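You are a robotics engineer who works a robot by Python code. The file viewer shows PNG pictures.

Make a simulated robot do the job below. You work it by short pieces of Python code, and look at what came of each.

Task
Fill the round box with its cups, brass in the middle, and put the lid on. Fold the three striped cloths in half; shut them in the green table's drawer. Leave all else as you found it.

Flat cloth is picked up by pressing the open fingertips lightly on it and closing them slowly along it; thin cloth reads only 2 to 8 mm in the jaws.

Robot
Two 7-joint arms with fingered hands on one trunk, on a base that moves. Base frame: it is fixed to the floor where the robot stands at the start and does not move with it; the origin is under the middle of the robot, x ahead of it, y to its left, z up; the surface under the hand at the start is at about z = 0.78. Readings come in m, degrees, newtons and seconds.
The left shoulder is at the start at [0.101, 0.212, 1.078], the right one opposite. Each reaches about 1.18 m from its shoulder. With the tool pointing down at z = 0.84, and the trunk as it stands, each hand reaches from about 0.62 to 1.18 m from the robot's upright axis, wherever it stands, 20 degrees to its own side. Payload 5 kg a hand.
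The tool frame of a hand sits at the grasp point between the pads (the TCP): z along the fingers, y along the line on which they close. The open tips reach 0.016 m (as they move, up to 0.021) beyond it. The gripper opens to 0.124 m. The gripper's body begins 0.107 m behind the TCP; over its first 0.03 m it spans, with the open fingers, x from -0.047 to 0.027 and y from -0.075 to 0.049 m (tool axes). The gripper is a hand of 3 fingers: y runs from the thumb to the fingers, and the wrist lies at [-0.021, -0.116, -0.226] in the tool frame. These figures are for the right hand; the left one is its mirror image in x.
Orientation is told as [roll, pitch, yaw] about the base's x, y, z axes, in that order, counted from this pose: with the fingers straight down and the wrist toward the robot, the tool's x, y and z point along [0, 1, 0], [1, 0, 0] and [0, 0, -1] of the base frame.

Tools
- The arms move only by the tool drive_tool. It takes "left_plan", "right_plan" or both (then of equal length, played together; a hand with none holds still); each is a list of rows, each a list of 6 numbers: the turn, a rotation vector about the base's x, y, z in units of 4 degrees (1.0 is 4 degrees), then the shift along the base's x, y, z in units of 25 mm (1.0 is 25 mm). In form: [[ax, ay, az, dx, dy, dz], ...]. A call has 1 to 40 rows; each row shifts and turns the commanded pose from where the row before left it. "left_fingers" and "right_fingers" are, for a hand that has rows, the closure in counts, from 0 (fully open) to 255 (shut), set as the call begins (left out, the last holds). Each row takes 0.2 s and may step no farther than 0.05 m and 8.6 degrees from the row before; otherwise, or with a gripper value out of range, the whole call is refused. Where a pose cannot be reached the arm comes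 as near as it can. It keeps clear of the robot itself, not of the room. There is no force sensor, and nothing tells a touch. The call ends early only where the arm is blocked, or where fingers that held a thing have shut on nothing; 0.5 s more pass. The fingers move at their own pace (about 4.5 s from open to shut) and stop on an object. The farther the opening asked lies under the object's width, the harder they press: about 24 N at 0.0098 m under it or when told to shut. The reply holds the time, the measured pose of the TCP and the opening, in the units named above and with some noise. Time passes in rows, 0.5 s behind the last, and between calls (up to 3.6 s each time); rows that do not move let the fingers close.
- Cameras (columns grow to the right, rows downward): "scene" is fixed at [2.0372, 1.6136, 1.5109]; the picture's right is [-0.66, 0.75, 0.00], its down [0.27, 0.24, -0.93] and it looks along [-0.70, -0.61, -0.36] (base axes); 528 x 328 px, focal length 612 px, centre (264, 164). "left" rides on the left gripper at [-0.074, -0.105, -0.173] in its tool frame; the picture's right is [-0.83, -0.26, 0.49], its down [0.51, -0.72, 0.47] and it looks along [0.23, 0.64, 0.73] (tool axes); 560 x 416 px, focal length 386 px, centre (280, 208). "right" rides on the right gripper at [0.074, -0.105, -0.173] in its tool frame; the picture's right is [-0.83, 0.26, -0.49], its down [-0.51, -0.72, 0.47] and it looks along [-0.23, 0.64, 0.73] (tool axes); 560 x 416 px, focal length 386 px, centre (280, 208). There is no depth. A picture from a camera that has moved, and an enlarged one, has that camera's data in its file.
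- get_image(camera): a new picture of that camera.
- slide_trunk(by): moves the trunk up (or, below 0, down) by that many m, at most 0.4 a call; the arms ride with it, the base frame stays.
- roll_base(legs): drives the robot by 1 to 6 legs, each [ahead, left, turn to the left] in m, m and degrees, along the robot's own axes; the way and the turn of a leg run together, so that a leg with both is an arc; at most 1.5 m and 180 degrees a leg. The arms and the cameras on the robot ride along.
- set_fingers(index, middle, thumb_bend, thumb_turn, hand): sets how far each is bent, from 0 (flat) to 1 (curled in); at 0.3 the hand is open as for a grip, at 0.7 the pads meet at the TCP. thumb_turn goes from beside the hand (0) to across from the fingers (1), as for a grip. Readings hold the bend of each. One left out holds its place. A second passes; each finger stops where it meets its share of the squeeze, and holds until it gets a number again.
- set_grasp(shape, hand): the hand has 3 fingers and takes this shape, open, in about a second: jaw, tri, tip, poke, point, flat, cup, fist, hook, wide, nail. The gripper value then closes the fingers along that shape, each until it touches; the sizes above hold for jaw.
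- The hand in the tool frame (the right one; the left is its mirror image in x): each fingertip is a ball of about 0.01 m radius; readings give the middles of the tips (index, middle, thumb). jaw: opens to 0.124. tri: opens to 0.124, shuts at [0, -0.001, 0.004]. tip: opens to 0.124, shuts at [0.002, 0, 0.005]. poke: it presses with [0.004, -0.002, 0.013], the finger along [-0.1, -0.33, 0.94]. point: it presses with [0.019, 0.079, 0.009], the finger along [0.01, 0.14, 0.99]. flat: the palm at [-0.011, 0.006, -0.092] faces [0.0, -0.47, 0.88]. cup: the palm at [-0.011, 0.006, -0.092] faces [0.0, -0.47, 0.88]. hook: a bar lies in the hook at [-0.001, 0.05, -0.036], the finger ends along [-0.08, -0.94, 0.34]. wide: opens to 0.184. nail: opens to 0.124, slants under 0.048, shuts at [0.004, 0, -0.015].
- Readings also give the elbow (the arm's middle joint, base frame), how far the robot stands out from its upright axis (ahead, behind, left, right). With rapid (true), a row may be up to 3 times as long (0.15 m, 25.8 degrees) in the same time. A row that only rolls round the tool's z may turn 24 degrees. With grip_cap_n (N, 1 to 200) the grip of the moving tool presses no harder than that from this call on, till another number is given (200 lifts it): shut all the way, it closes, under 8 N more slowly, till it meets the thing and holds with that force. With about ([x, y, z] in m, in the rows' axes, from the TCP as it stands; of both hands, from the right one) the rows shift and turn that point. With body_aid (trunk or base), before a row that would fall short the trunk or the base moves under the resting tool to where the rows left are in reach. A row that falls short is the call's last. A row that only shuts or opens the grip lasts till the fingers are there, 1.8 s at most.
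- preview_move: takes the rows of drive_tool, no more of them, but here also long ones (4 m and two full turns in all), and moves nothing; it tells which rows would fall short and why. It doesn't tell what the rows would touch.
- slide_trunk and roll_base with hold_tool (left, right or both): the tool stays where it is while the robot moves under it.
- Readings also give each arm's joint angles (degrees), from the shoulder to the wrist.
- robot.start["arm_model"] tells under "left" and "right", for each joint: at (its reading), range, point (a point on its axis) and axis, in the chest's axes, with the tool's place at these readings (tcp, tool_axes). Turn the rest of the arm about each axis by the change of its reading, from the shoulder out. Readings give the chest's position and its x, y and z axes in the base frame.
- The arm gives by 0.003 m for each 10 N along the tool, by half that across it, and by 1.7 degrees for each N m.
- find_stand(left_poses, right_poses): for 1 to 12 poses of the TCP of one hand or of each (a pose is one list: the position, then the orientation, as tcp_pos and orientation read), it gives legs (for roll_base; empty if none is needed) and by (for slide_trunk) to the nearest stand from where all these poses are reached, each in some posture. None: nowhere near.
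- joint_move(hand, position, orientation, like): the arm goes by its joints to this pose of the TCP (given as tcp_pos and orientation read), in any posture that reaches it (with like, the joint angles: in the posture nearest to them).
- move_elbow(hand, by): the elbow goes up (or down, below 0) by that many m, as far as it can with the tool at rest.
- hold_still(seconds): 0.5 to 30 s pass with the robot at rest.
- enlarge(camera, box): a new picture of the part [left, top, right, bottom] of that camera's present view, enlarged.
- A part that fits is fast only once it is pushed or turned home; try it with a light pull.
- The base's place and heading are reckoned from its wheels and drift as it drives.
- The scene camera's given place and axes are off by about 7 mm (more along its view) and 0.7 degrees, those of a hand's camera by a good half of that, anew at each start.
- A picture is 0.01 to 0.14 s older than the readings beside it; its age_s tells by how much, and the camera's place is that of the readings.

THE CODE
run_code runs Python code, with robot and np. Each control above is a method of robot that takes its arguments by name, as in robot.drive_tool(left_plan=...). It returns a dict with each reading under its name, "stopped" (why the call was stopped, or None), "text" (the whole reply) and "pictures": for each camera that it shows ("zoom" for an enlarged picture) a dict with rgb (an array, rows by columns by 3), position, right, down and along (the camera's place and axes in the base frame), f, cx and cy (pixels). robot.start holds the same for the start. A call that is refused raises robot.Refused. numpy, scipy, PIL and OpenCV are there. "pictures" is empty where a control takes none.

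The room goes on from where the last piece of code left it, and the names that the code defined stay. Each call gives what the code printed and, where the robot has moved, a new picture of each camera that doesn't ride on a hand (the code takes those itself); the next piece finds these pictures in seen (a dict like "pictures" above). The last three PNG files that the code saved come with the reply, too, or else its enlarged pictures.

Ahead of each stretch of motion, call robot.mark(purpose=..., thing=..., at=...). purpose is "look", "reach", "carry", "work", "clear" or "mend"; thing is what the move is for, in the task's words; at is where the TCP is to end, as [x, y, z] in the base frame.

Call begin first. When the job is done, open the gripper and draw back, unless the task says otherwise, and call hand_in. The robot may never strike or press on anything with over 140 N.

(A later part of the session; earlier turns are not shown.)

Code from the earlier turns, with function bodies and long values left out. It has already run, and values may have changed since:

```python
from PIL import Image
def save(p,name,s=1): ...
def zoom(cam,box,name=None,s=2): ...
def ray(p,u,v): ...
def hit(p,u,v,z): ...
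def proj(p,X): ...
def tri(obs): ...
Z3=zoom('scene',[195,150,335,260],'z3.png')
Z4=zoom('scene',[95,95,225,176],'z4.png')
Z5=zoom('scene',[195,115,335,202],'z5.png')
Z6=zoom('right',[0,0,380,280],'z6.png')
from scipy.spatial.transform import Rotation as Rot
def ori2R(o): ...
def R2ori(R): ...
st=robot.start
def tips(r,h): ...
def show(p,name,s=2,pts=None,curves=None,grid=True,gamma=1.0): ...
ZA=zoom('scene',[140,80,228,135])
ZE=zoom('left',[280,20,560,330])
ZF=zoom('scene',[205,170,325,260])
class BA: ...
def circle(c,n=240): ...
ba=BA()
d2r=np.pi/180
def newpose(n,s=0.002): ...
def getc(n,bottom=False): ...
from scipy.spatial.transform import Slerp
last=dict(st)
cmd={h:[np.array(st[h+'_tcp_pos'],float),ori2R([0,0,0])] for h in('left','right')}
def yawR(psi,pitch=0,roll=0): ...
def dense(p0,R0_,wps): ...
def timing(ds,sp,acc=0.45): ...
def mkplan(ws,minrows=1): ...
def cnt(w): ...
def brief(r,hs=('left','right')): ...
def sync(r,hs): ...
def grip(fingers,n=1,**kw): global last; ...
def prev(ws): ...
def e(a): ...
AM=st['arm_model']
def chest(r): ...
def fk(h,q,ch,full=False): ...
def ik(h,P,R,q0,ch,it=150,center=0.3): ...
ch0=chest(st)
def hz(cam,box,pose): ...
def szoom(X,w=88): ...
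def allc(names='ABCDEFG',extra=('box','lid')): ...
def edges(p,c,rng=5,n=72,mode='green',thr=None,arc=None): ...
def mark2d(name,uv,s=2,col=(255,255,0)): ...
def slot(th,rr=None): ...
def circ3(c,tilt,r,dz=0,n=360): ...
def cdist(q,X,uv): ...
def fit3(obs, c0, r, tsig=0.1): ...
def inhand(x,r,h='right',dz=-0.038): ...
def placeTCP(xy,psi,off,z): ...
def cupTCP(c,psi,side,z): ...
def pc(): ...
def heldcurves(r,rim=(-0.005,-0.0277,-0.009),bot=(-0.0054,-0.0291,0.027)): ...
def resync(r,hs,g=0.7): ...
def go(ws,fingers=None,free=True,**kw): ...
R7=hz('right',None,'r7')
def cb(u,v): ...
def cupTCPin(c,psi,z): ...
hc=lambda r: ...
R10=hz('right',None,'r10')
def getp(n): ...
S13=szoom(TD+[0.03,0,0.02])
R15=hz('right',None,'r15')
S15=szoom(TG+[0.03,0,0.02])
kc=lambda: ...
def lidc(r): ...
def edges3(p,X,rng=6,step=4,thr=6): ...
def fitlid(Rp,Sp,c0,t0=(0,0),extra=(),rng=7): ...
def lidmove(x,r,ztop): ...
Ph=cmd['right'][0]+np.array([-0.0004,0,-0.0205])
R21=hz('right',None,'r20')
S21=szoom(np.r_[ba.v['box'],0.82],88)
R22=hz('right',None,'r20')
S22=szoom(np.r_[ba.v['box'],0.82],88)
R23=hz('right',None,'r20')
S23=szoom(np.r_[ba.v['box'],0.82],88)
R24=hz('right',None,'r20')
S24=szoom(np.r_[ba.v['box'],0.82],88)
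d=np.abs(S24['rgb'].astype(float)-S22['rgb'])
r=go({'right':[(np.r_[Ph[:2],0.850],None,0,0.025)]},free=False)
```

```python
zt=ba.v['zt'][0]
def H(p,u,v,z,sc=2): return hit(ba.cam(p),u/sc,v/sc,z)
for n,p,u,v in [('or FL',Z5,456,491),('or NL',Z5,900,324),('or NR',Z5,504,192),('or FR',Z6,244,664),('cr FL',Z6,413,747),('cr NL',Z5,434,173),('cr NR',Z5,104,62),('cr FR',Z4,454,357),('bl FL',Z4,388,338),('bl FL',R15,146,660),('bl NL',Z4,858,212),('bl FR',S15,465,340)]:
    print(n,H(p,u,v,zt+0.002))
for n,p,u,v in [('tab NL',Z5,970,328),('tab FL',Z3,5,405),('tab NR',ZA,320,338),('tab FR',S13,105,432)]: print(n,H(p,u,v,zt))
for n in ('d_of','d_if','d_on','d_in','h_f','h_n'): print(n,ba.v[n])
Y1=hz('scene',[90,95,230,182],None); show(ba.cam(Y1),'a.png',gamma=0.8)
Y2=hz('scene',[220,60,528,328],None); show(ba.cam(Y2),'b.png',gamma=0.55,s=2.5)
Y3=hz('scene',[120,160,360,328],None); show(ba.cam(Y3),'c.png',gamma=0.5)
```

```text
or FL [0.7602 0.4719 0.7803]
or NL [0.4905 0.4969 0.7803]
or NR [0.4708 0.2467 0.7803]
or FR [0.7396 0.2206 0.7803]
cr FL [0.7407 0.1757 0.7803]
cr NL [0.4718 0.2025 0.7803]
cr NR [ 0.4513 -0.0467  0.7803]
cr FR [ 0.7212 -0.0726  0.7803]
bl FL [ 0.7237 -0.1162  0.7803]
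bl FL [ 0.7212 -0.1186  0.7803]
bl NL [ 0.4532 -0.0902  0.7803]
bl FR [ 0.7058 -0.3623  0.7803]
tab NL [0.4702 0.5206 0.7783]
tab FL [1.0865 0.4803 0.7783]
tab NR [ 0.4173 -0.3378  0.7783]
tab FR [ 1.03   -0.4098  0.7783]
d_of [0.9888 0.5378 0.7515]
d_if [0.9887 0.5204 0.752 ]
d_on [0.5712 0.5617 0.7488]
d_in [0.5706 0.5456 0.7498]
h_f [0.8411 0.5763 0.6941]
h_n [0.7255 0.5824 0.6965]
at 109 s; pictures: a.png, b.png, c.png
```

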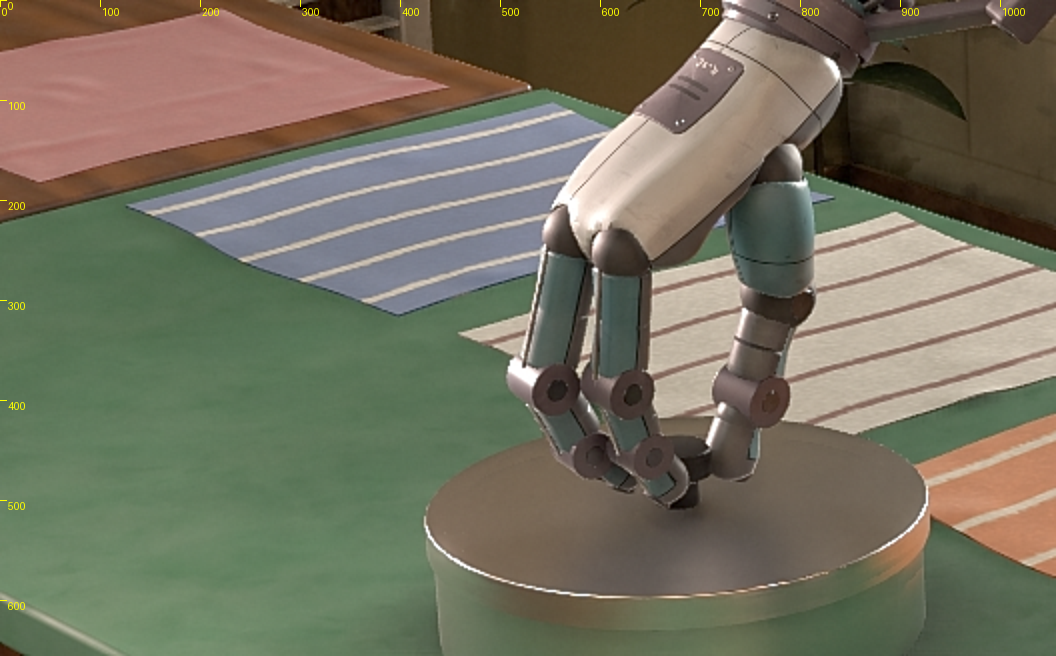

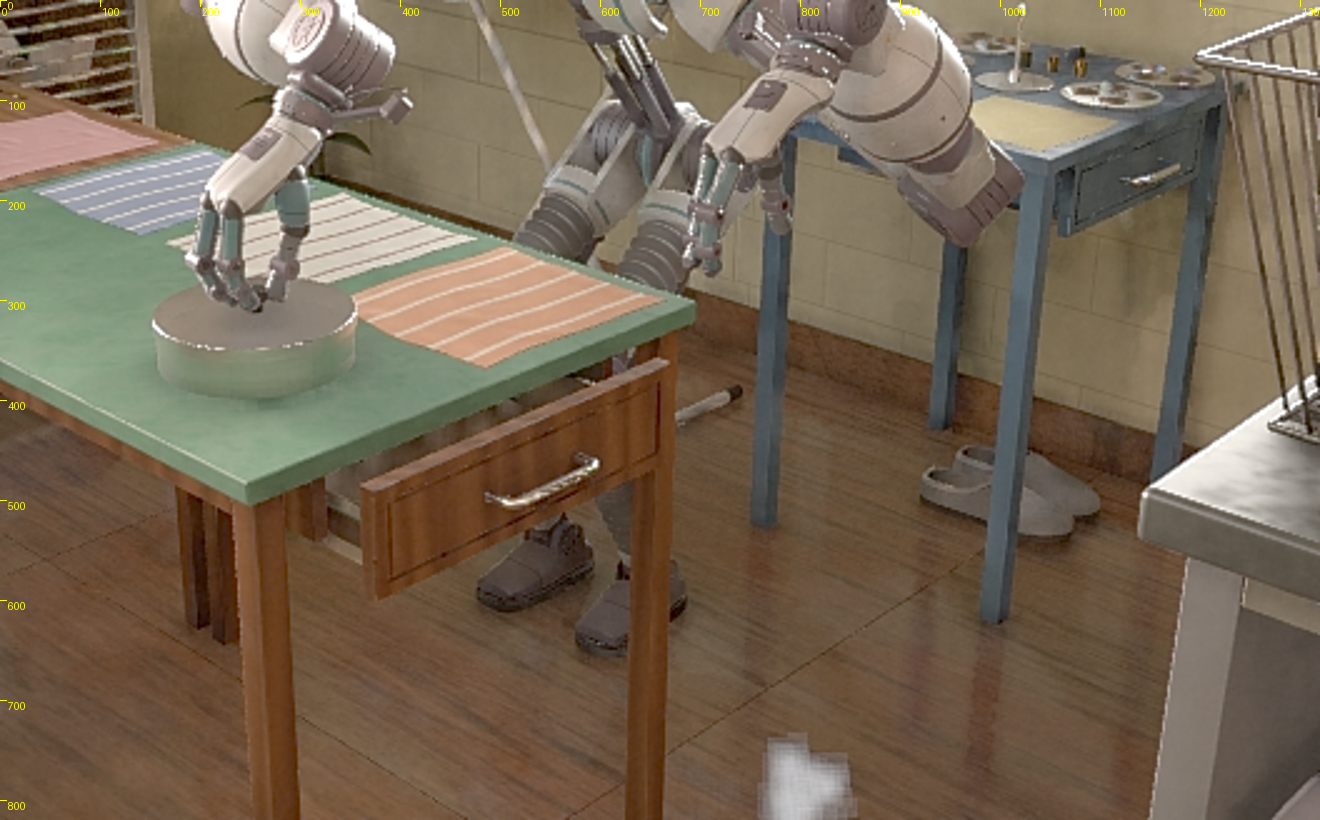

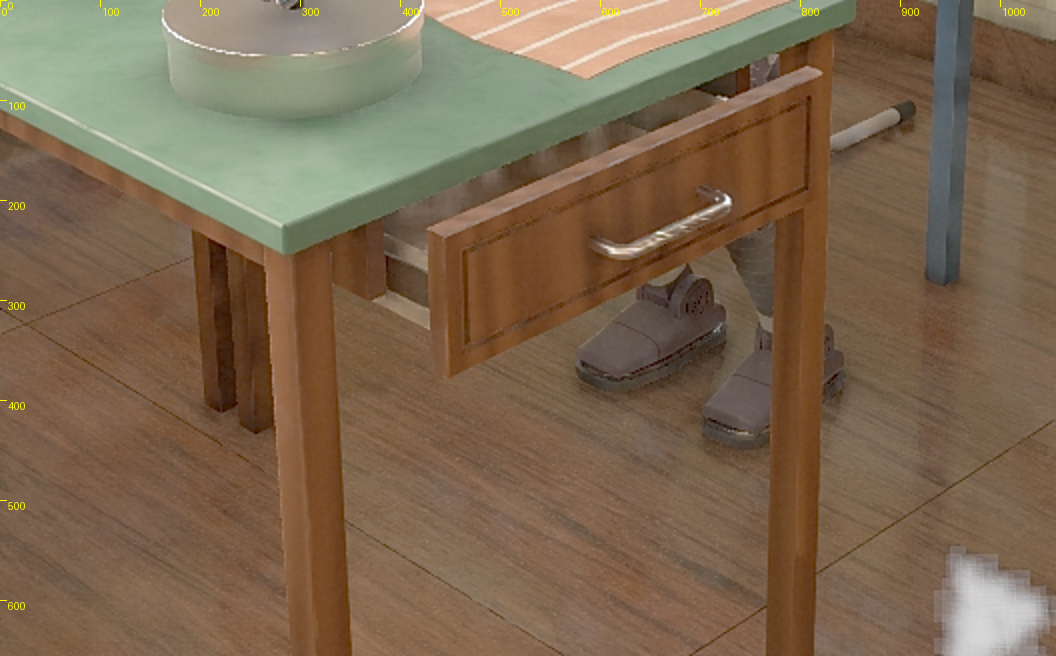

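```python
for n,u,v,z in [('blue leg 1',765,525,0),('blue leg 2',995,620,0),('blue leg back',940,428,0),('wall',700,335,0),('wall',1130,497,0),('stick end',738,392,0.02),('stick',680,420,0.02),('blue corner',1047,165,0.78),('blue corner2',1225,85,0.78),('counter .78',1143,490,0.78),('counter .9',1143,490,0.9),('counter2 .78',1320,378,0.78),('counter2 .9',1320,378,0.9),('R foot toe',500,605,0),('L foot toe',600,652,0),('slipper',925,495,0)]:
    print(n,H(Y2,u,v,z,2.5))
print('bl NR',H(Y1,556,103,zt+0.002),'tab NR',H(Y1,548,89,zt))
# drawer side: top of side wall, bottom
for n,a in [('front bottom far',(200,633))]:
    o,d=ray(ba.cam(ZF),a[0]/2,a[1]/2); t=(0.9888-o[0])/d[0]; print(n,o+t*d)
print('left cam: side wall top near',H(ZE,800,655,0.71),H(ZE,875,607,0.71),'far',H(ZE,495,105,0.71),H(ZE,540,75,0.71))
print('floor corner far',H(ZE,546,172,0.64))
print('near wall inner top from both',tri([(ba.cam(ZE),875/2,605/2),(ba.cam(ZF),660/2,93/2)]))
print('counter in R10', tri([(ba.cam(R10),236/2,148/2)]*1+[(ba.cam(R10),236/2,148/2)]) if 0 else H(R10,236,148,0))
print(last['stands out'],last['robot x, y, heading'],last['trunk travel left (down, up)'],last['chest position'])
```

```text
blue leg 1 [-0.4006  0.0772  0.    ]
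blue leg 2 [-0.3687  0.5264  0.    ]
blue leg back [-0.949   0.1121  0.    ]
wall [-1.0391 -0.5135  0.    ]
wall [-0.9077  0.51    0.    ]
stick end [-0.8021 -0.2541  0.02  ]
stick [-0.6207 -0.2634  0.02  ]
blue corner [-0.249   0.5862  0.78  ]
blue corner2 [-0.8229  0.6049  0.78  ]
counter .78 [0.5938 1.0844 0.78  ]
counter .9 [0.8312 1.1718 0.9   ]
counter2 .78 [0.2467 1.1159 0.78  ]
counter2 .9 [0.5406 1.1982 0.9   ]
R foot toe [ 0.0985 -0.0923  0.    ]
L foot toe [0.1054 0.1151 0.    ]
slipper [-0.6796  0.2302 -0.    ]
bl NR [ 0.4328 -0.338   0.7803] tab NR [ 0.4127 -0.3685  0.7783]
front bottom far [0.9888 0.5388 0.6375]
left cam: side wall top near [0.5939 0.5397 0.71  ] [0.597  0.5107 0.71  ] far [0.9611 0.5176 0.71  ] [0.9601 0.4888 0.71  ]
floor corner far [0.9737 0.509  0.64  ]
near wall inner top from both (array([0.6098, 0.4899, 0.7176]), [np.float64(0.02502873577964133), np.float64(0.025028735779641074)])
counter in R10 [1.2115 1.346  0.    ]
[0.96, 0.3, 0.73, 0.29] [-0.0028, -0.0042, 0.1] [-0.266, 0.297] [0.0847, -0.0, 1.089]
at 109 s; pictures: none, as the robot has not moved
```

```python
for n,u,v in [('panel corner',236,148),('panel left',0,120),('cab foot',635,250),('cab foot2',595,170),('grey',530,30)]: print(n,H(R10,u,v,0),H(R10,u,v,0.1))
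def vplane(p,a,b,sc):
    q=ba.cam(p); o,d1=ray(q,a[0]/sc,a[1]/sc); _,d2=ray(q,b[0]/sc,b[1]/sc); n=np.cross(d1,d2); n/=np.linalg.norm(n); return o,n
o1,n1=vplane(Y2,(1187,560),(1150,820),2.5); o2,n2=vplane(R10,(268,0),(236,148),2); print(n1,n2)
print(np.linalg.solve([n1[:2],n2[:2]],[n1[:2]@o1[:2],n2[:2]@o2[:2]]))
for z in (0.75,0.8,0.85,0.9,0.95,1.0,1.05,1.1): print(z,H(Y2,1143,490,z,2.5),H(Y2,1320,378,z,2.5),H(Y2,1320,545,z,2.5))
Y4=hz('scene',[380,40,528,328],None); show(ba.cam(Y4),'a.png',gamma=0.6,s=2.5)
Y5=hz('scene',[300,0,528,140],None); show(ba.cam(Y5),'b.png',gamma=0.7)
show(R7,'c.png',gamma=0.6)
```

```text
panel corner [1.2115 1.346  0.    ] [1.1704 1.2457 0.1   ]
panel left [0.8753 1.3604 0.    ] [0.8663 1.2587 0.1   ]
cab foot [2.0582 1.1359 0.    ] [1.9361 1.0557 0.1   ]
cab foot2 [2.0589 1.378  0.    ] [1.9368 1.2747 0.1   ]
grey [2.0787 1.8599 0.    ] [1.9547 1.7105 0.1   ]
[ 0.321  -0.9471 -0.0037] [-0.9334  0.3581 -0.0243]
[1.1761 1.3246]
0.75 [0.5345 1.0625 0.75  ] [0.1732 1.0953 0.75  ] [0.5363 1.2196 0.75  ]
0.8 [0.6334 1.099  0.8   ] [0.2957 1.1296 0.8   ] [0.6351 1.2458 0.8   ]
0.85 [0.7323 1.1354 0.85  ] [0.4181 1.1639 0.85  ] [0.7338 1.272  0.85  ]
0.9 [0.8312 1.1718 0.9   ] [0.5406 1.1982 0.9   ] [0.8326 1.2982 0.9   ]
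0.95 [0.9301 1.2082 0.95  ] [0.663  1.2325 0.95  ] [0.9314 1.3244 0.95  ]
1.0 [1.029  1.2447 1.    ] [0.7855 1.2668 1.    ] [1.0301 1.3505 1.    ]
1.05 [1.1278 1.2811 1.05  ] [0.9079 1.3011 1.05  ] [1.1289 1.3767 1.05  ]
1.1 [1.2267 1.3175 1.1   ] [1.0304 1.3354 1.1   ] [1.2277 1.4029 1.1   ]
at 109 s; pictures: a.png, b.png, c.png
```

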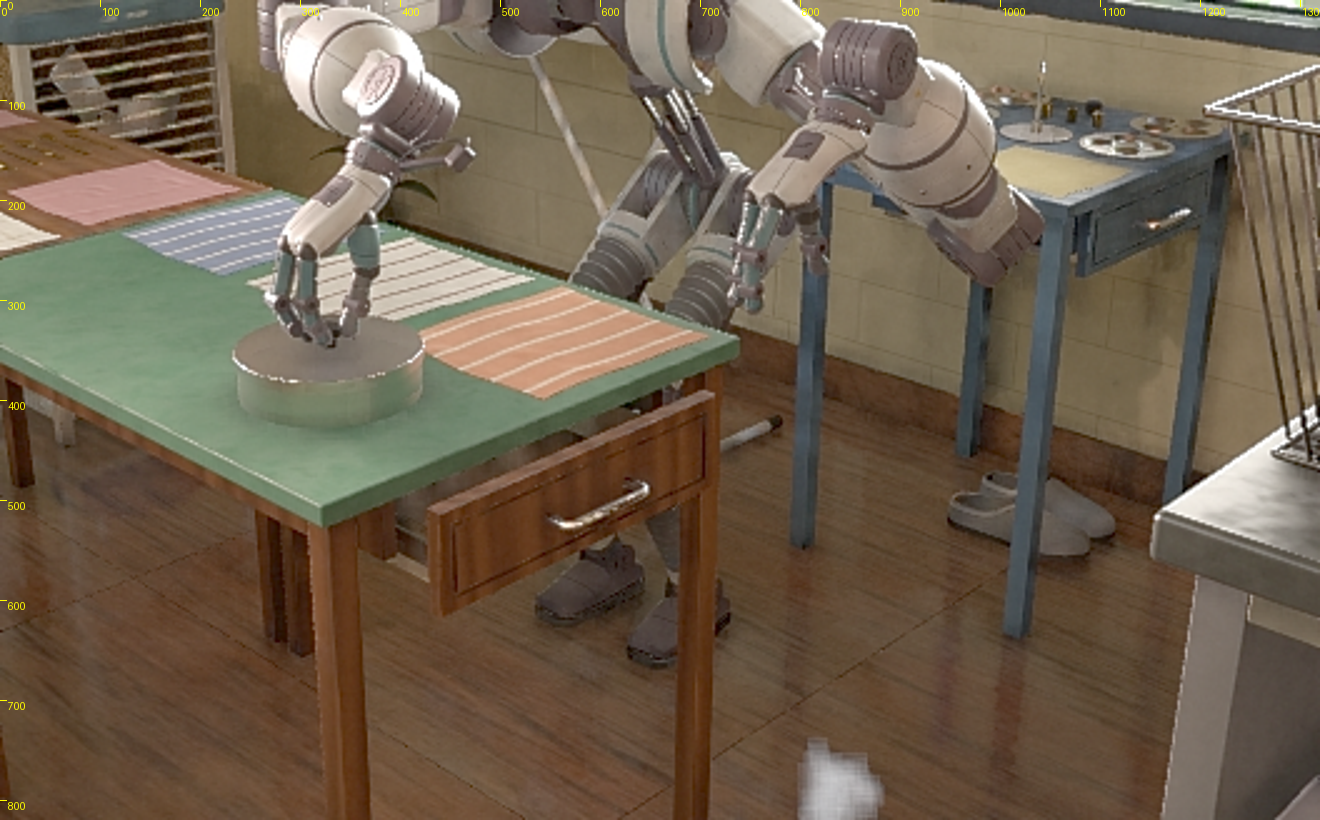

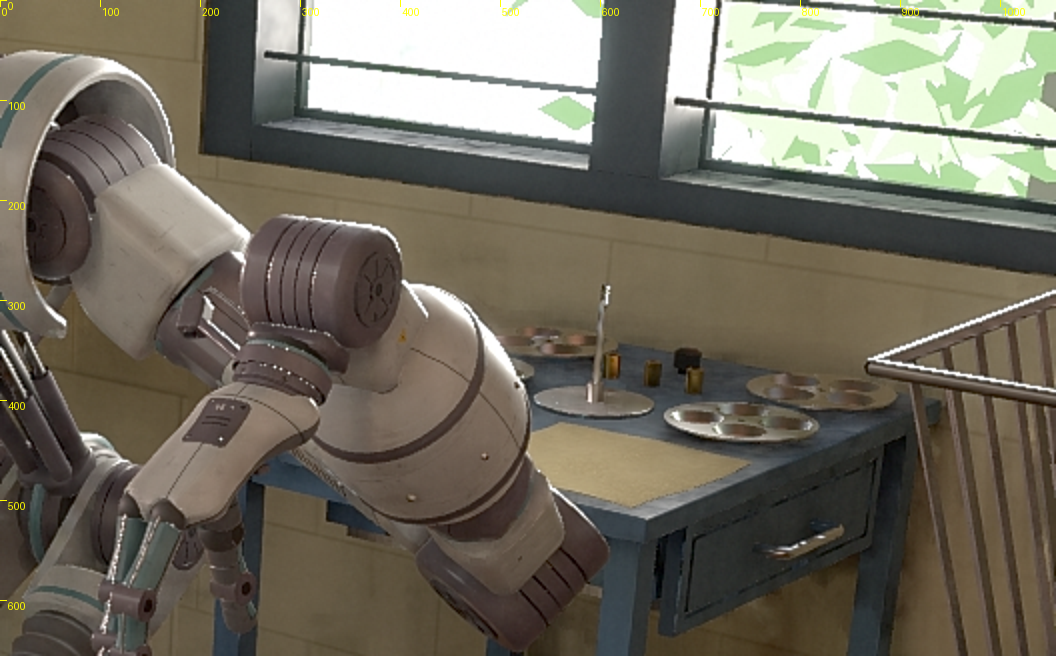

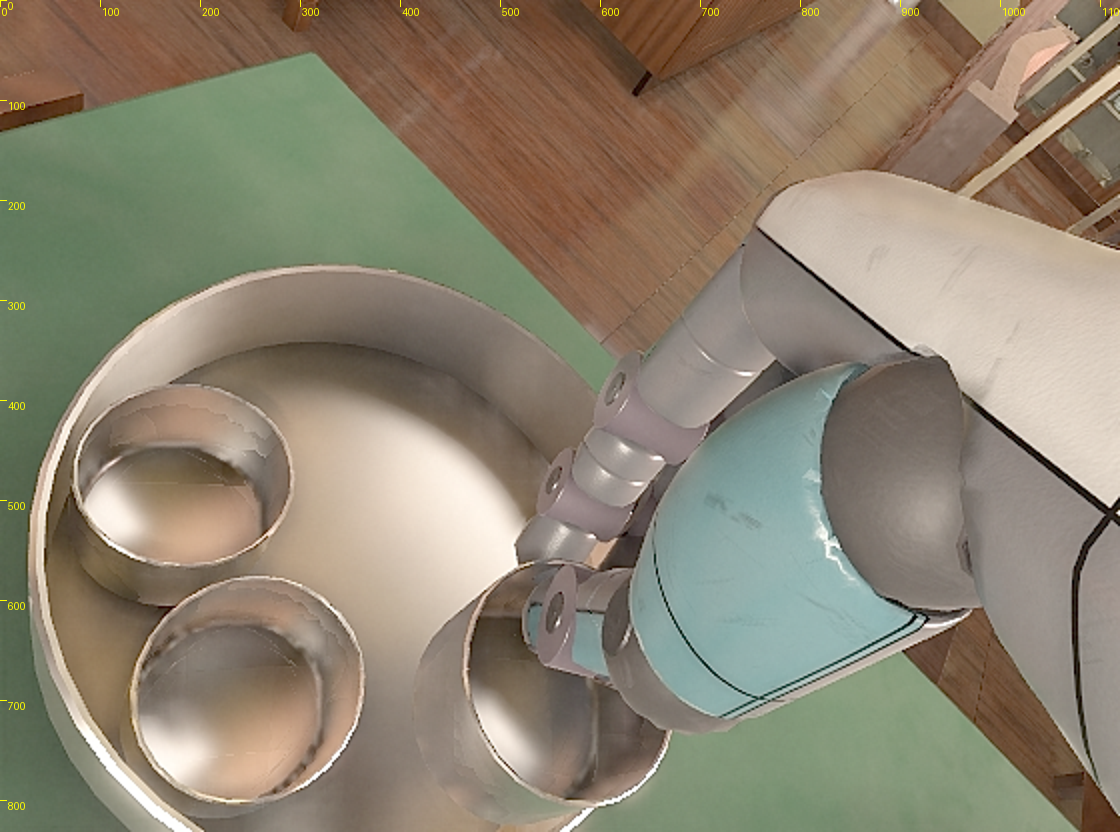

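```python
TA=-3.6  # table yaw
ux=np.r_[e(TA),0]; uy=np.r_[e(TA+90),0]; uz=np.array([0,0,1.])
HB=np.array([0.7833,0.5793,0.6953])
def handR(alpha,yaw=0):
    # fingers point toward the drawer (-uy), tilted alpha from straight down
    R=yawR(TA-90); R=Rot.from_rotvec(-ux*alpha*d2r).as_matrix()@R
    return Rot.from_rotvec(uz*yaw*d2r).as_matrix()@R
print(handR(60))
def pose(p,R): return np.r_[p,R2ori(R)].round(4).tolist()
for al,yw in ((60,0),(60,15),(50,10),(45,0)):
    r=robot.find_stand(left_poses=[pose(HB+uy*s,handR(al,yw)) for s in (0,0.15,0.3)]); print(al,yw,r['text'].replace('\n',' | '))
def pair(c,z,sep=0.19,ang=TA,toe=14):
    return pose(np.r_[np.array(c)+sep/2*e(ang+90),z],yawR(ang-toe)),pose(np.r_[np.array(c)-sep/2*e(ang+90),z],yawR(ang+toe))
CL={'or':(0.615,0.359),'cr':(0.596,0.065),'bl':(0.578,-0.227)}
for n,L in (('or',[(CL['or'],0.795),(CL['or'],0.95)]),('cr',[(CL['cr'],0.795),(CL['cr'],0.95)]),('bl',[(CL['bl'],0.795),(CL['bl'],0.95)]),('drawer',[((0.68,0.67),0.95),((0.68,0.67),0.67),((0.88,0.66),0.67),((0.88,0.66),0.8)])):
    ps=[pair(c,z) for c,z in L]
    r=robot.find_stand(left_poses=[p[0] for p in ps],right_poses=[p[1] for p in ps]); print(n,r['text'].replace('\n',' | '))
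```

```text
[[ 0.998  -0.0314 -0.0544]
 [-0.0628 -0.499  -0.8643]
 [-0.      0.866  -0.5   ]]
60 0 legs: [[0.15, 0.45, 0.0]] | by: -0.2
60 15 legs: [[0.15, 0.375, 0.0]] | by: -0.2
50 10 legs: [[0.15, 0.375, 0.0]] | by: -0.2
45 0 legs: [[0.15, 0.45, 0.0]] | by: -0.1
or legs: [] | by: 0.0
cr legs: [] | by: 0.1
bl legs: [] | by: 0.2
drawer legs: [[0.15, 0.225, 0.0]] | by: 0.0
at 109 s; pictures: scene
```

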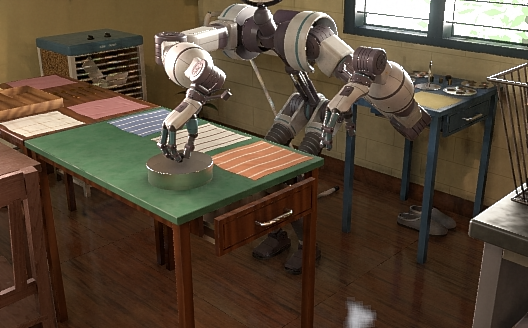

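```python
def chat(bx,by,hd,ch=None):
    c,C=ch or (np.array([0.0875,0.004,1.089]),ch0[1]); Rz=Rot.from_rotvec([0,0,hd*d2r]).as_matrix()
    return np.array([bx,by,0])+Rz@c,Rz@C
def marg(h,q):
    rg=np.array(AM[h]['range']); m=np.minimum(q-rg[:,0],rg[:,1]-q); return 'm%d:j%d'%(m.min(),m.argmin()+1)
def track(h,poses,q0,ch,pr=True,tag=''):
    q=np.array(q0,float); out=[]
    for i,(p,R) in enumerate(poses):
        q,ep,ea,el=ik(h,p,R,q,ch,it=70 if i==0 else 35); out.append((q,ep,ea,el))
        if pr: print(' ',tag,h,np.round(p,2),np.round(q).astype(int),'e%.3f %.0f'%(ep,ea),marg(h,q),'elbow',np.round(el,2))
    return out
qL=np.array([80,50,-20,95,70,-85,0.])
for b in ((0.1,0.45,0),(0.1,0.55,0),(0.12,0.6,-10)):
    for al,yw in ((60,10),(45,10)):
        print(b,al,yw); track('left',[(HB+uy*s,handR(al,yw)) for s in (0,0.15,0.3)],qL,chat(*b))
```

```text
(0.1, 0.45, 0) 60 10
   left [0.78 0.58 0.7 ] [ 49  21  -2  90 116 -80 -79] e0.000 0 m34:j6 elbow [0.34 0.83 0.65]
   left [0.79 0.73 0.7 ] [ 52  28   4  78 123 -92 -82] e0.000 0 m23:j6 elbow [0.35 0.9  0.68]
   left [0.8  0.88 0.7 ] [  61   37    5   58  128 -105  -89] e0.000 0 m9:j6 elbow [0.39 0.95 0.74]
(0.1, 0.45, 0) 45 10
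   left [0.78 0.58 0.7 ] [ 52  29 -10  96 109 -75 -71] e0.000 0 m40:j6 elbow [0.35 0.89 0.68]
   left [0.79 0.73 0.7 ] [ 53  36  -3  85 117 -86 -78] e0.000 0 m29:j6 elbow [0.35 0.95 0.72]
   left [0.8  0.88 0.7 ] [ 59  43  -2  67 123 -98 -87] e0.000 0 m16:j6 elbow [0.37 0.99 0.77]
(0.1, 0.55, 0) 60 10
   left [0.78 0.58 0.7 ] [ 50  16  -9  93 112 -73 -78] e0.000 0 m39:j2 elbow [0.34 0.9  0.64]
   left [0.79 0.73 0.7 ] [ 51  24   0  86 119 -84 -80] e0.000 0 m31:j6 elbow [0.35 0.96 0.66]
   left [0.8  0.88 0.7 ] [ 55  31   5  72 125 -96 -84] e0.000 0 m18:j6 elbow [0.37 1.02 0.7 ]
(0.1, 0.55, 0) 45 10
   left [0.78 0.58 0.7 ] [ 54  25 -17  99 103 -67 -67] e0.000 0 m44:j4 elbow [0.37 0.96 0.67]
   left [0.79 0.73 0.7 ] [ 53  32  -8  92 113 -78 -74] e0.000 0 m37:j6 elbow [0.35 1.02 0.7 ]
   left [0.8  0.88 0.7 ] [ 55  39  -3  79 120 -89 -81] e0.000 0 m25:j6 elbow [0.36 1.06 0.73]
(0.12, 0.6, -10) 60 10
   left [0.78 0.58 0.7 ] [ 41  18  -1 102 111 -68 -77] e0.000 0 m41:j2 elbow [0.35 0.93 0.63]
   left [0.79 0.73 0.7 ] [ 39  25  11  96 119 -80 -79] e0.000 0 m35:j6 elbow [0.35 0.99 0.65]
   left [0.8  0.88 0.7 ] [ 40  32  19  84 126 -92 -82] e0.000 0 m22:j6 elbow [0.36 1.04 0.68]
(0.12, 0.6, -10) 45 10
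   left [0.78 0.58 0.7 ] [ 44  29  -9 108 101 -62 -64] e0.000 0 m36:j4 elbow [0.39 1.   0.66]
   left [0.79 0.73 0.7 ] [ 39  35   4 102 113 -72 -72] e0.000 0 m41:j4 elbow [0.36 1.06 0.69]
   left [0.8  0.88 0.7 ] [ 38  41  13  91 121 -85 -79] e0.000 0 m30:j6 elbow [0.36 1.1  0.72]
at 109 s; pictures: none, as the robot has not moved
```

```python
def pairR(c,z,sep=0.19,ang=TA,toe=14):
    return {'left':(np.r_[np.array(c)+sep/2*e(ang+90),z],yawR(ang-toe)),'right':(np.r_[np.array(c)-sep/2*e(ang+90),z],yawR(ang+toe))}
qR=np.array(last['right_joint angles'],float)
for b in ((0.02,0.45,0),(0.02,0.3,0)):
    print(b); ch=chat(*b)
    o=track('left',[(HB+uy*s,handR(55,10)) for s in (0,0.15,0.3)],qL,ch)
    seq=[pairR(CL['or'],0.795),pairR(CL['or'],0.96),pairR((0.68,0.67),0.96),pairR((0.68,0.67),0.8),pairR((0.86,0.66),0.67),pairR(CL['cr'],0.795)]
    track('left',[s['left'] for s in seq],st['left_joint angles'],ch)
    track('right',[s['right'] for s in seq],qR,ch)
```

```text
(0.02, 0.45, 0)
   left [0.78 0.58 0.7 ] [ 60  21  -7  79 113 -81 -80] e0.000 0 m33:j6 elbow [0.34 0.83 0.68]
   left [0.79 0.73 0.7 ] [ 64  29  -3  66 119 -93 -85] e0.000 0 m22:j6 elbow [0.35 0.89 0.72]
   left [0.8  0.88 0.7 ] [  76   35   -5   41  120 -107  -94] e0.000 0 m7:j6 elbow [0.4  0.94 0.8 ]
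   left [0.62 0.45 0.8 ] [ 95  37 -66 134  40 -95  64] e0.000 0 m10:j4 elbow [0.47 0.93 0.88]
   left [0.62 0.45 0.96] [120  37 -66 133  63 -97  70] e0.000 0 m11:j4 elbow [0.52 0.93 1.04]
   left [0.69 0.76 0.96] [111  74 -58 124  77 -75  32] e0.000 0 m19:j4 elbow [0.28 1.12 1.05]
   left [0.69 0.76 0.8 ] [ 98  76 -65 125  62 -60  35] e0.000 0 m18:j4 elbow [0.26 1.12 1.02]
   left [0.87 0.75 0.67] [ 95  55 -68  94  58 -52  23] e0.000 0 m49:j4 elbow [0.39 1.04 0.93]
   left [0.6  0.16 0.8 ] [ 107    1  -81  110   36 -100   79] e0.000 0 m15:j6 elbow [0.58 0.64 0.92]
   right [0.61 0.26 0.8 ] [ 115   68  -87  140 -132   72 -112] e0.000 0 m3:j4 elbow [ 0.33 -0.19  1.04]
   right [0.61 0.26 0.96] [ 129   67  -75  139 -109   83 -118] e0.000 0 m5:j4 elbow [ 0.34 -0.18  1.1 ]
   right [0.67 0.58 0.96] [ 136   23  -86  118 -115   90  -96] e0.000 0 m25:j6 elbow [0.57 0.09 1.15]
   right [0.67 0.58 0.8 ] [ 128   22  -98  119 -130   82  -88] e0.000 0 m25:j4 elbow [0.58 0.09 1.08]
   right [0.85 0.57 0.67] [ 120   18 -103   89 -134   62 -103] e0.000 0 m30:j5 elbow [0.59 0.13 1.01]
   right [ 0.59 -0.03  0.8 ] [ 126  100  -97  127 -107   48 -158] e0.000 0 m13:j7 elbow [ 0.07 -0.23  1.07]
(0.02, 0.3, 0)
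   left [0.78 0.58 0.7 ] [ 63  29  -2  68 119 -92 -84] e0.000 0 m22:j6 elbow [0.34 0.75 0.72]
   left [0.79 0.73 0.7 ] [  74   36   -4   44  121 -106  -93] e0.000 0 m8:j6 elbow [0.39 0.79 0.79]
   left [0.8  0.88 0.7 ] [  97   44  -72   10  164 -115 -114] e0.038 7 m0:j5 elbow [0.45 0.83 0.91]
   left [0.62 0.45 0.8 ] [ 79  54 -45 138  46 -87  48] e0.000 0 m5:j4 elbow [0.34 0.89 0.87]
   left [0.62 0.45 0.96] [106  55 -49 137  67 -94  53] e0.000 0 m7:j4 elbow [0.41 0.89 0.99]
   left [0.69 0.76 0.96] [ 93  85 -41 114  87 -69  11] e0.000 0 m29:j4 elbow [0.19 0.99 1.07]
   left [0.69 0.76 0.8 ] [ 82  87 -50 115  78 -50  13] e0.000 0 m28:j4 elbow [0.18 0.99 1.06]
   left [0.87 0.75 0.67] [ 85  61 -53  85  70 -51   1] e0.000 0 m58:j4 elbow [0.33 0.92 0.92]
   left [0.6  0.16 0.8 ] [  99   18  -72  126   34 -103   71] e0.000 0 m11:j6 elbow [0.54 0.63 0.87]
   right [0.61 0.26 0.8 ] [ 123   45  -95  138 -134   83  -94] e0.000 0 m6:j4 elbow [ 0.49 -0.22  1.05]
   right [0.61 0.26 0.96] [ 137   45  -83  136 -112   89  -99] e0.000 0 m7:j4 elbow [ 0.48 -0.22  1.14]
   right [0.67 0.58 0.96] [ 140    4  -90  102 -114   87  -91] e0.000 0 m27:j2 elbow [0.59 0.09 1.19]
   right [0.67 0.58 0.8 ] [ 132    3 -101  104 -125   80  -83] e0.000 0 m26:j2 elbow [0.6  0.1  1.11]
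   right [0.85 0.57 0.67] [ 121    0 -106   74 -129   61 -100] e0.000 0 m23:j2 elbow [0.6  0.12 1.02]
   right [ 0.59 -0.03  0.8 ] [ 132   89 -105  138 -124   57 -131] e0.000 0 m5:j4 elbow [ 0.17 -0.39  1.07]
at 109 s; pictures: none, as the robot has not moved
```

```python
LP=(np.array([0.75,0.665,0.85]),handR(25,35)); RP=(np.array([0.66,0.24,0.90]),yawR(TA+12))
print(R2ori(LP[1]))
for b in ((0,0,0),(0.02,0.24,0),(0.045,0.47,0)):
    ch=chat(*b); print(b)
    qL_=track('left',[LP],st['left_joint angles'] if b[1]==0 else qL_,ch)[0][0]
    qR_=track('right',[RP],qR if b[1]==0 else qR_,ch)[0][0]
track('left',[(HB+uy*0.05+uz*0.04,handR(50,12)),(HB,handR(55,10)),(HB+uy*0.28,handR(55,10))],qL_,ch)
r=prev({'left':[LP],'right':[RP]})
```

```text
[ -0.  -25.  -58.6]
(0, 0, 0)
   left [0.75 0.66 0.85] [ 77  60  -7  56 110 -93 -75] e0.000 0 m21:j6 elbow [0.29 0.63 0.91]
   right [0.66 0.24 0.9 ] [ 138    8  -95  107 -117   84  -87] e0.000 0 m30:j6 elbow [ 0.57 -0.24  1.17]
(0.02, 0.24, 0)
   left [0.75 0.66 0.85] [ 58  57  -1  96 107 -72 -50] e0.000 0 m42:j6 elbow [0.25 0.86 0.85]
   right [0.66 0.24 0.9 ] [ 134   39  -91  129 -120   85  -96] e0.000 0 m14:j4 elbow [ 0.52 -0.24  1.13]
(0.045, 0.47, 0)
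   left [0.75 0.66 0.85] [ 64  51 -17 117  88 -59 -24] e0.000 0 m27:j4 elbow [0.32 1.05 0.82]
   right [0.66 0.24 0.9 ] [ 123   72  -78  137 -116   76 -121] e0.000 0 m7:j4 elbow [ 0.33 -0.18  1.07]
   left [0.79 0.63 0.74] [ 59  28  -8  88 113 -77 -72] e0.000 0 m38:j6 elbow [0.34 0.91 0.7 ]
   left [0.78 0.58 0.7 ] [ 57  22  -8  84 113 -78 -78] e0.000 0 m37:j6 elbow [0.34 0.86 0.67]
   left [0.8  0.86 0.7 ] [  67   35   -2   56  123 -101  -89] e0.000 0 m13:j6 elbow [0.38 0.96 0.76]
every row is in reach
left fingertips at the last pose, as now bent (base frame): [[0.777, 0.604, 0.876], [0.798, 0.617, 0.875], [0.716, 0.72, 0.818]]
right fingertips at the last pose, as now bent (base frame): [[0.674, 0.25, 0.897], [0.682, 0.227, 0.897], [0.64, 0.238, 0.897]]
at 109 s; pictures: scene
```

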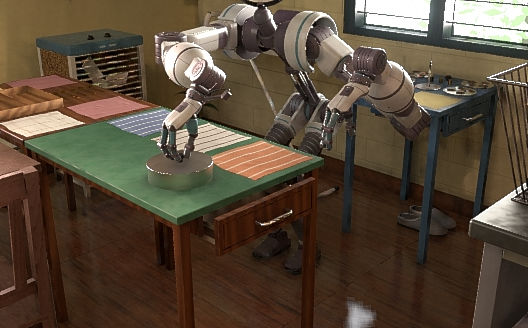

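```python
robot.mark(purpose='clear',thing='lid',at=RP[0].tolist())
r=grip({'right':cnt(0.042)})
sync(r,['left']); cmd['right'][0]=np.array(r['right_tcp_pos'])
p0=cmd['right'][0].copy(); l0=cmd['left'][0].copy()
mid=Slerp([0,1],Rot.from_matrix([cmd['left'][1],LP[1]]))(0.15).as_matrix()
r=go({'right':[(p0+[0,0,0.06],None,0.035,0.14),(RP[0],RP[1],0,0.2)],'left':[(l0+0.15*(LP[0]-l0),mid,0.03,0.2),(LP[0],LP[1],0,0.2)]},{'right':cnt(0.048),'left':cnt(0.032)})
newpose('l1');L1=hz('left',None,'l1'); hp=[ba.v[n] for n in ('d_of','d_if','d_on','d_in','h_f','h_n')]
show(ba.cam(L1),'a.png',pts=hp+list(tips(r,'left')),gamma=0.7)
S25=szoom(np.r_[0.76,0.6,0.77],130); show(ba.cam(S25),'b.png',pts=hp+list(tips(r,'left')),gamma=0.65)
S26=szoom(np.r_[ba.v['box'],0.82],88); show(ba.cam(S26),'c.png',gamma=0.75)
newpose('r25');R25=hz('right',None,'r25')
r25=r
```

```text
right pos [0.8922, 0.2837, 0.8507] ori [-0.7, -1.4, -10.0] open 0.0392 err [-0.3  0.1  0.7] q [127.4, -8.1, -91.9, 59.6, -126.2, 81.9, -99.3]
t 109.9 stopped None
 tips [[0.0082, 0.0306, 0.0049], [-0.0145, 0.031, 0.0048], [0.0001, -0.0324, 0.0038]]
right pos [0.6605, 0.2397, 0.8999] ori [-0.3, -0.2, 8.3] open 0.0458 err [ 0.5 -0.3 -0.1] q [130.9, 7.5, -88.2, 106.0, -122.5, 91.3, -90.6]
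left pos [0.7494, 0.6652, 0.8498] ori [-0.1, -25.1, -58.6] open 0.0314 err [-0.6  0.2 -0.2] q [78.3, 54.7, 2.7, 54.1, 100.8, -98.7, -74.1]
t 112.8 stopped None
at 113 s; pictures: scene, a.png, b.png, c.png
```

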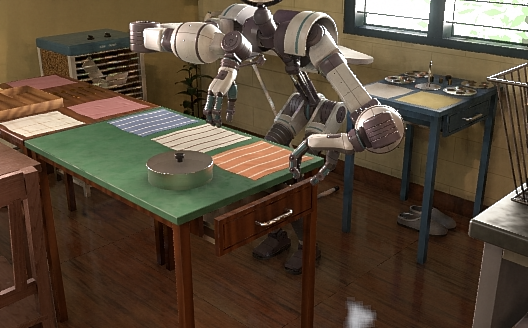

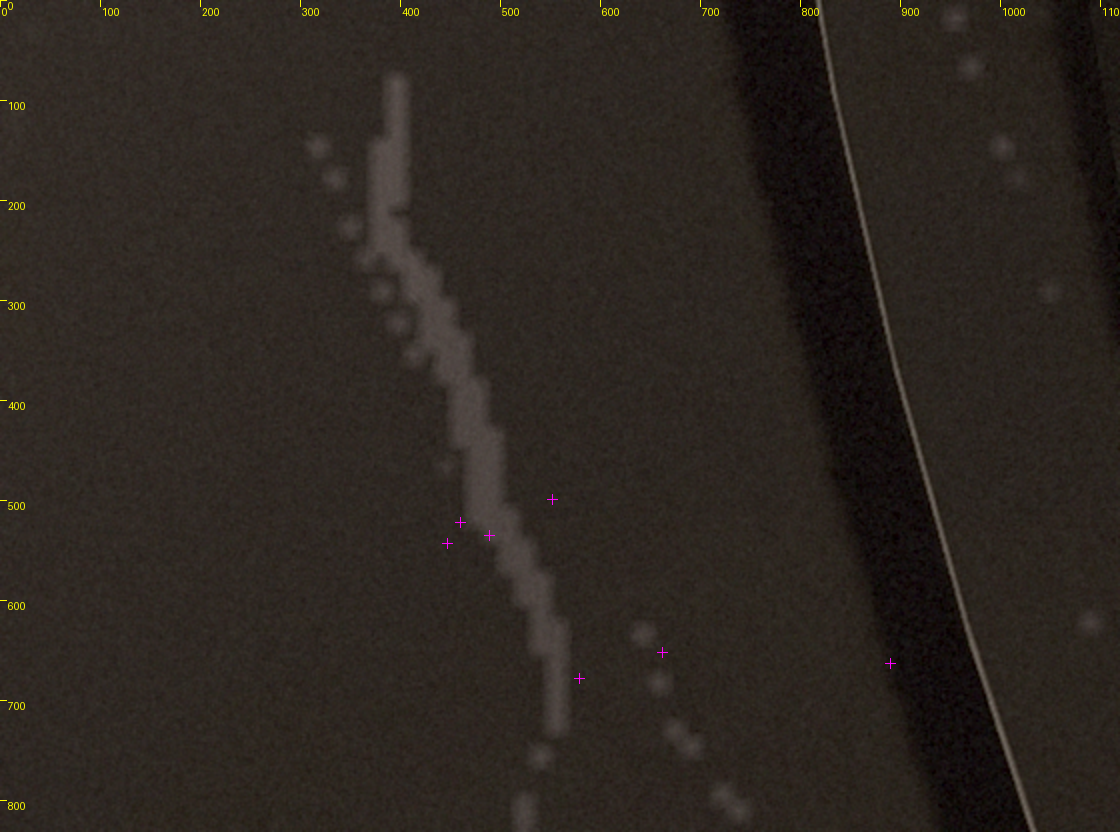

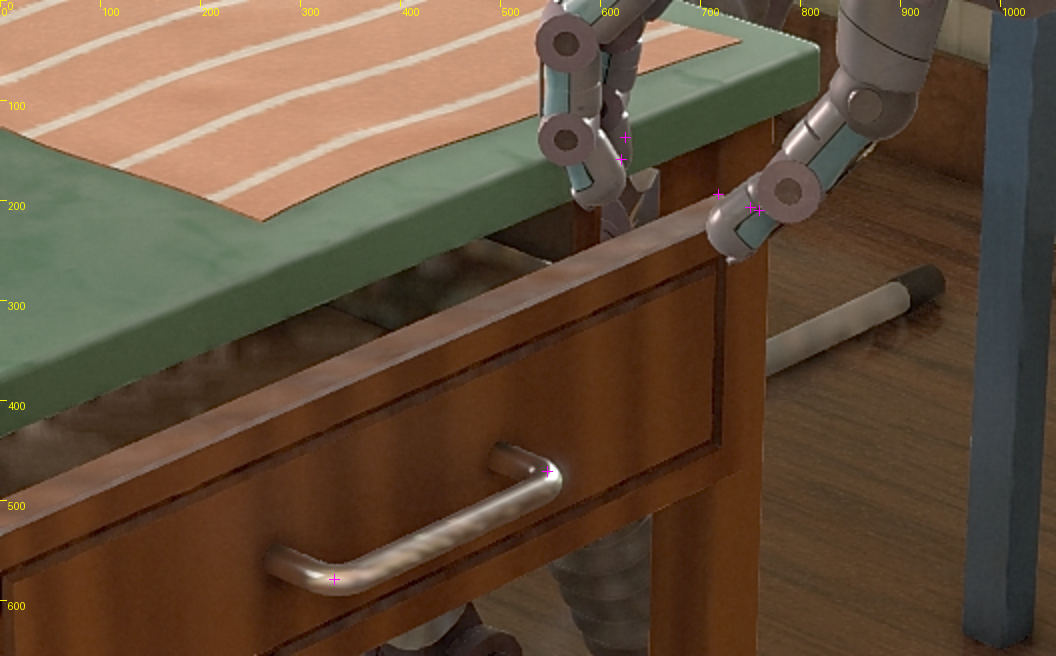

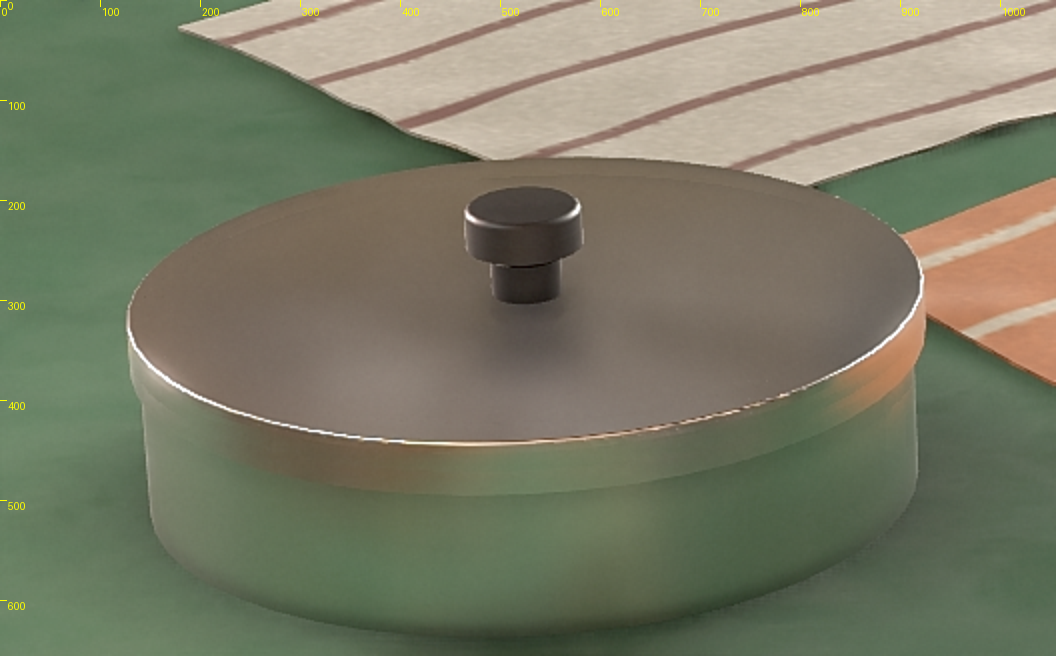

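```python
def camclear(h,q,ch):
    P,R,pts,axs=fk(h,q,ch,True); c=P+R@np.array([-0.074 if h=='left' else 0.074,-0.105,-0.173])
    w=pts[5]; a=axs[4]*np.sign(axs[4]@(pts[3]-w)); s_=(c-w)@a
    return round(float(s_),3),round(float(np.linalg.norm(c-w-s_*a)),3)
print('now',camclear('left',r25['left_joint angles'],chest(r25)),'start',camclear('left',st['left_joint angles'],ch0),'right',camclear('right',st['right_joint angles'],ch0))
ch=chat(0.045,0.47,0)
for al,yw in ((55,10),(55,20),(45,15),(65,10)):
  for q0 in ([57,22,-8,84,113,-78,-78],[100,50,-70,84,140,-78,-20]):
    for s in (0,0.15,0.28):
        q,ep,ea,el=ik('left',HB+uy*s,handR(al,yw),q0,ch,it=50,center=0); print(al,yw,s,np.round(q),'%.3f'%ep,np.round(el,2),camclear('left',q,ch))
```

```text
now (0.104, 0.033) start (0.023, 0.107) right (-0.085, 0.068)
55 10 0 [ 57.  22.  -8.  84. 113. -78. -78.] 0.000 [0.34 0.86 0.67] (0.086, 0.068)
55 10 0.15 [ 60.  29.  -3.  73. 120. -89. -83.] 0.000 [0.35 0.92 0.71] (0.097, 0.051)
55 10 0.28 [  67.   35.   -1.   56.  122. -101.  -89.] 0.000 [0.38 0.96 0.76] (0.103, 0.036)
55 10 0 [ 70.  43. -44.  84. 148. -58. -96.] 0.000 [0.37 1.   0.79] (0.053, 0.096)
55 10 0.15 [  72.   50.  -44.   73.  155.  -73. -101.] 0.000 [0.36 1.04 0.82] (0.071, 0.083)
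55 10 0.28 [  77.   52.  -45.   56.  157.  -89. -104.] 0.000 [0.37 1.04 0.85] (0.086, 0.068)
55 20 0 [ 51.  21.  -6.  91. 109. -68. -76.] 0.000 [0.3  0.86 0.65] (0.073, 0.082)
55 20 0.15 [ 54.  29.   1.  81. 117. -79. -80.] 0.000 [0.31 0.92 0.69] (0.087, 0.066)
55 20 0.28 [ 59.  35.   4.  66. 122. -90. -86.] 0.000 [0.33 0.96 0.73] (0.097, 0.051)
55 20 0 [ 64.  46. -41.  91. 147. -45. -96.] 0.000 [0.33 1.01 0.78] (0.032, 0.105)
55 20 0.15 [  65.   53.  -40.   81.  157.  -60. -103.] 0.000 [0.32 1.06 0.82] (0.052, 0.096)
55 20 0.28 [  69.   56.  -42.   66.  162.  -75. -105.] 0.000 [0.33 1.07 0.85] (0.07, 0.084)
45 15 0 [ 56.  26. -11.  92. 104. -71. -70.] 0.000 [0.33 0.89 0.68] (0.076, 0.078)
45 15 0.15 [ 58.  32.  -4.  81. 112. -82. -77.] 0.000 [0.33 0.94 0.71] (0.09, 0.062)
45 15 0.28 [ 63.  38.  -1.  66. 116. -93. -84.] 0.000 [0.35 0.98 0.75] (0.099, 0.045)
45 15 0 [ 72.  48. -49.  92. 139. -47. -87.] 0.000 [0.37 1.02 0.82] (0.038, 0.103)
45 15 0.15 [ 73.  55. -47.  81. 149. -61. -95.] 0.000 [0.34 1.06 0.85] (0.058, 0.093)
45 15 0.28 [  76.   58.  -47.   66.  153.  -76. -100.] 0.000 [0.34 1.08 0.88] (0.075, 0.079)
65 10 0 [ 56.  18.  -5.  79. 120. -81. -84.] 0.000 [0.33 0.83 0.66] (0.088, 0.064)
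65 10 0.15 [ 60.  26.   0.  68. 126. -93. -86.] 0.000 [0.35 0.89 0.7 ] (0.099, 0.047)
65 10 0.28 [  68.   32.    1.   49.  128. -105.  -91.] 0.000 [0.39 0.94 0.75] (0.104, 0.033)
65 10 0 [  66.   39.  -40.   79.  154.  -64. -103.] 0.000 [0.36 0.97 0.76] (0.058, 0.093)
65 10 0.15 [  69.   46.  -40.   68.  161.  -79. -105.] 0.000 [0.36 1.01 0.8 ] (0.075, 0.08)
65 10 0.28 [  76.   47.  -42.   49.  163.  -95. -106.] 0.000 [0.38 1.02 0.83] (0.09, 0.063)
at 113 s; pictures: none, as the robot has not moved
```

```python
robot.mark(purpose='reach',thing='drawer handle',at=HB.tolist())
r=robot.roll_base(legs=[[0.045,0.49,0]],hold_tool='both'); last=r; print(r['text'])
sync(r,['left','right'])
def freshpose(n,s=0.012): ba.add('pose_'+n,np.zeros(6),[s,s,0.004,.3*d2r,.3*d2r,1.0*d2r])
freshpose('l2');L2=hz('left',None,'l2')
show(ba.cam(L2),'a.png',pts=hp+list(tips(r,'left')),gamma=0.7)
S27=szoom(np.r_[0.76,0.6,0.77],130); show(ba.cam(S27),'b.png',pts=hp+list(tips(r,'left')),gamma=0.65)
freshpose('r27');R27=hz('right',None,'r27'); show(ba.cam(R27),'c.png',pts=list(tips(r,'right'))+[np.r_[ba.v['orFL'],zt+.002]],curves=[circle([0.8917,0.2785,0.8308,0.1021])])
r27=r
```

```text
clock: 123.3
left_tcp_pos: [0.751, 0.6677, 0.8497]
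left_orientation: [0.0, -25.0, -58.9]
left_opening: 0.0314
left_shape: jaw
left_bend: [0.6, 0.6, 0.6, 1.0]
left_fingertips: [[-0.0076, 0.0262, 0.0048], [0.0148, 0.0255, 0.0036], [-0.0002, -0.027, 0.0038]]
left_joint angles: [61.2, 39.5, -8.6, 117.0, 79.9, -70.9, -24.0]
left_elbow: [0.3372, 1.0069, 0.7541]
right_tcp_pos: [0.658, 0.2428, 0.9002]
right_orientation: [0.0, 0.0, 7.9]
right_opening: 0.0458
right_shape: jaw
right_bend: [0.54, 0.55, 0.55, 1.0]
right_fingertips: [[0.0082, 0.0336, 0.0051], [-0.0152, 0.0339, 0.0055], [-0.0002, -0.0349, 0.0041]]
right_joint angles: [127.9, 73.8, -84.0, 136.0, -115.1, 73.4, -122.6]
right_elbow: [0.309, -0.166, 1.085]
trunk travel left (down, up): [-0.266, 0.297]
robot x, y, heading: [0.0457, 0.4964, -0.3]
stands out: [0.76, 0.3, 0.6, 0.74]
chest position: [0.1295, 0.4964, 1.0896]
chest axes: [[0.803, -0.0052, -0.5959], [0.0065, 1.0, 0.0001], [0.5959, -0.0039, 0.8031]]
at 123 s; pictures: scene, a.png, b.png, c.png
```

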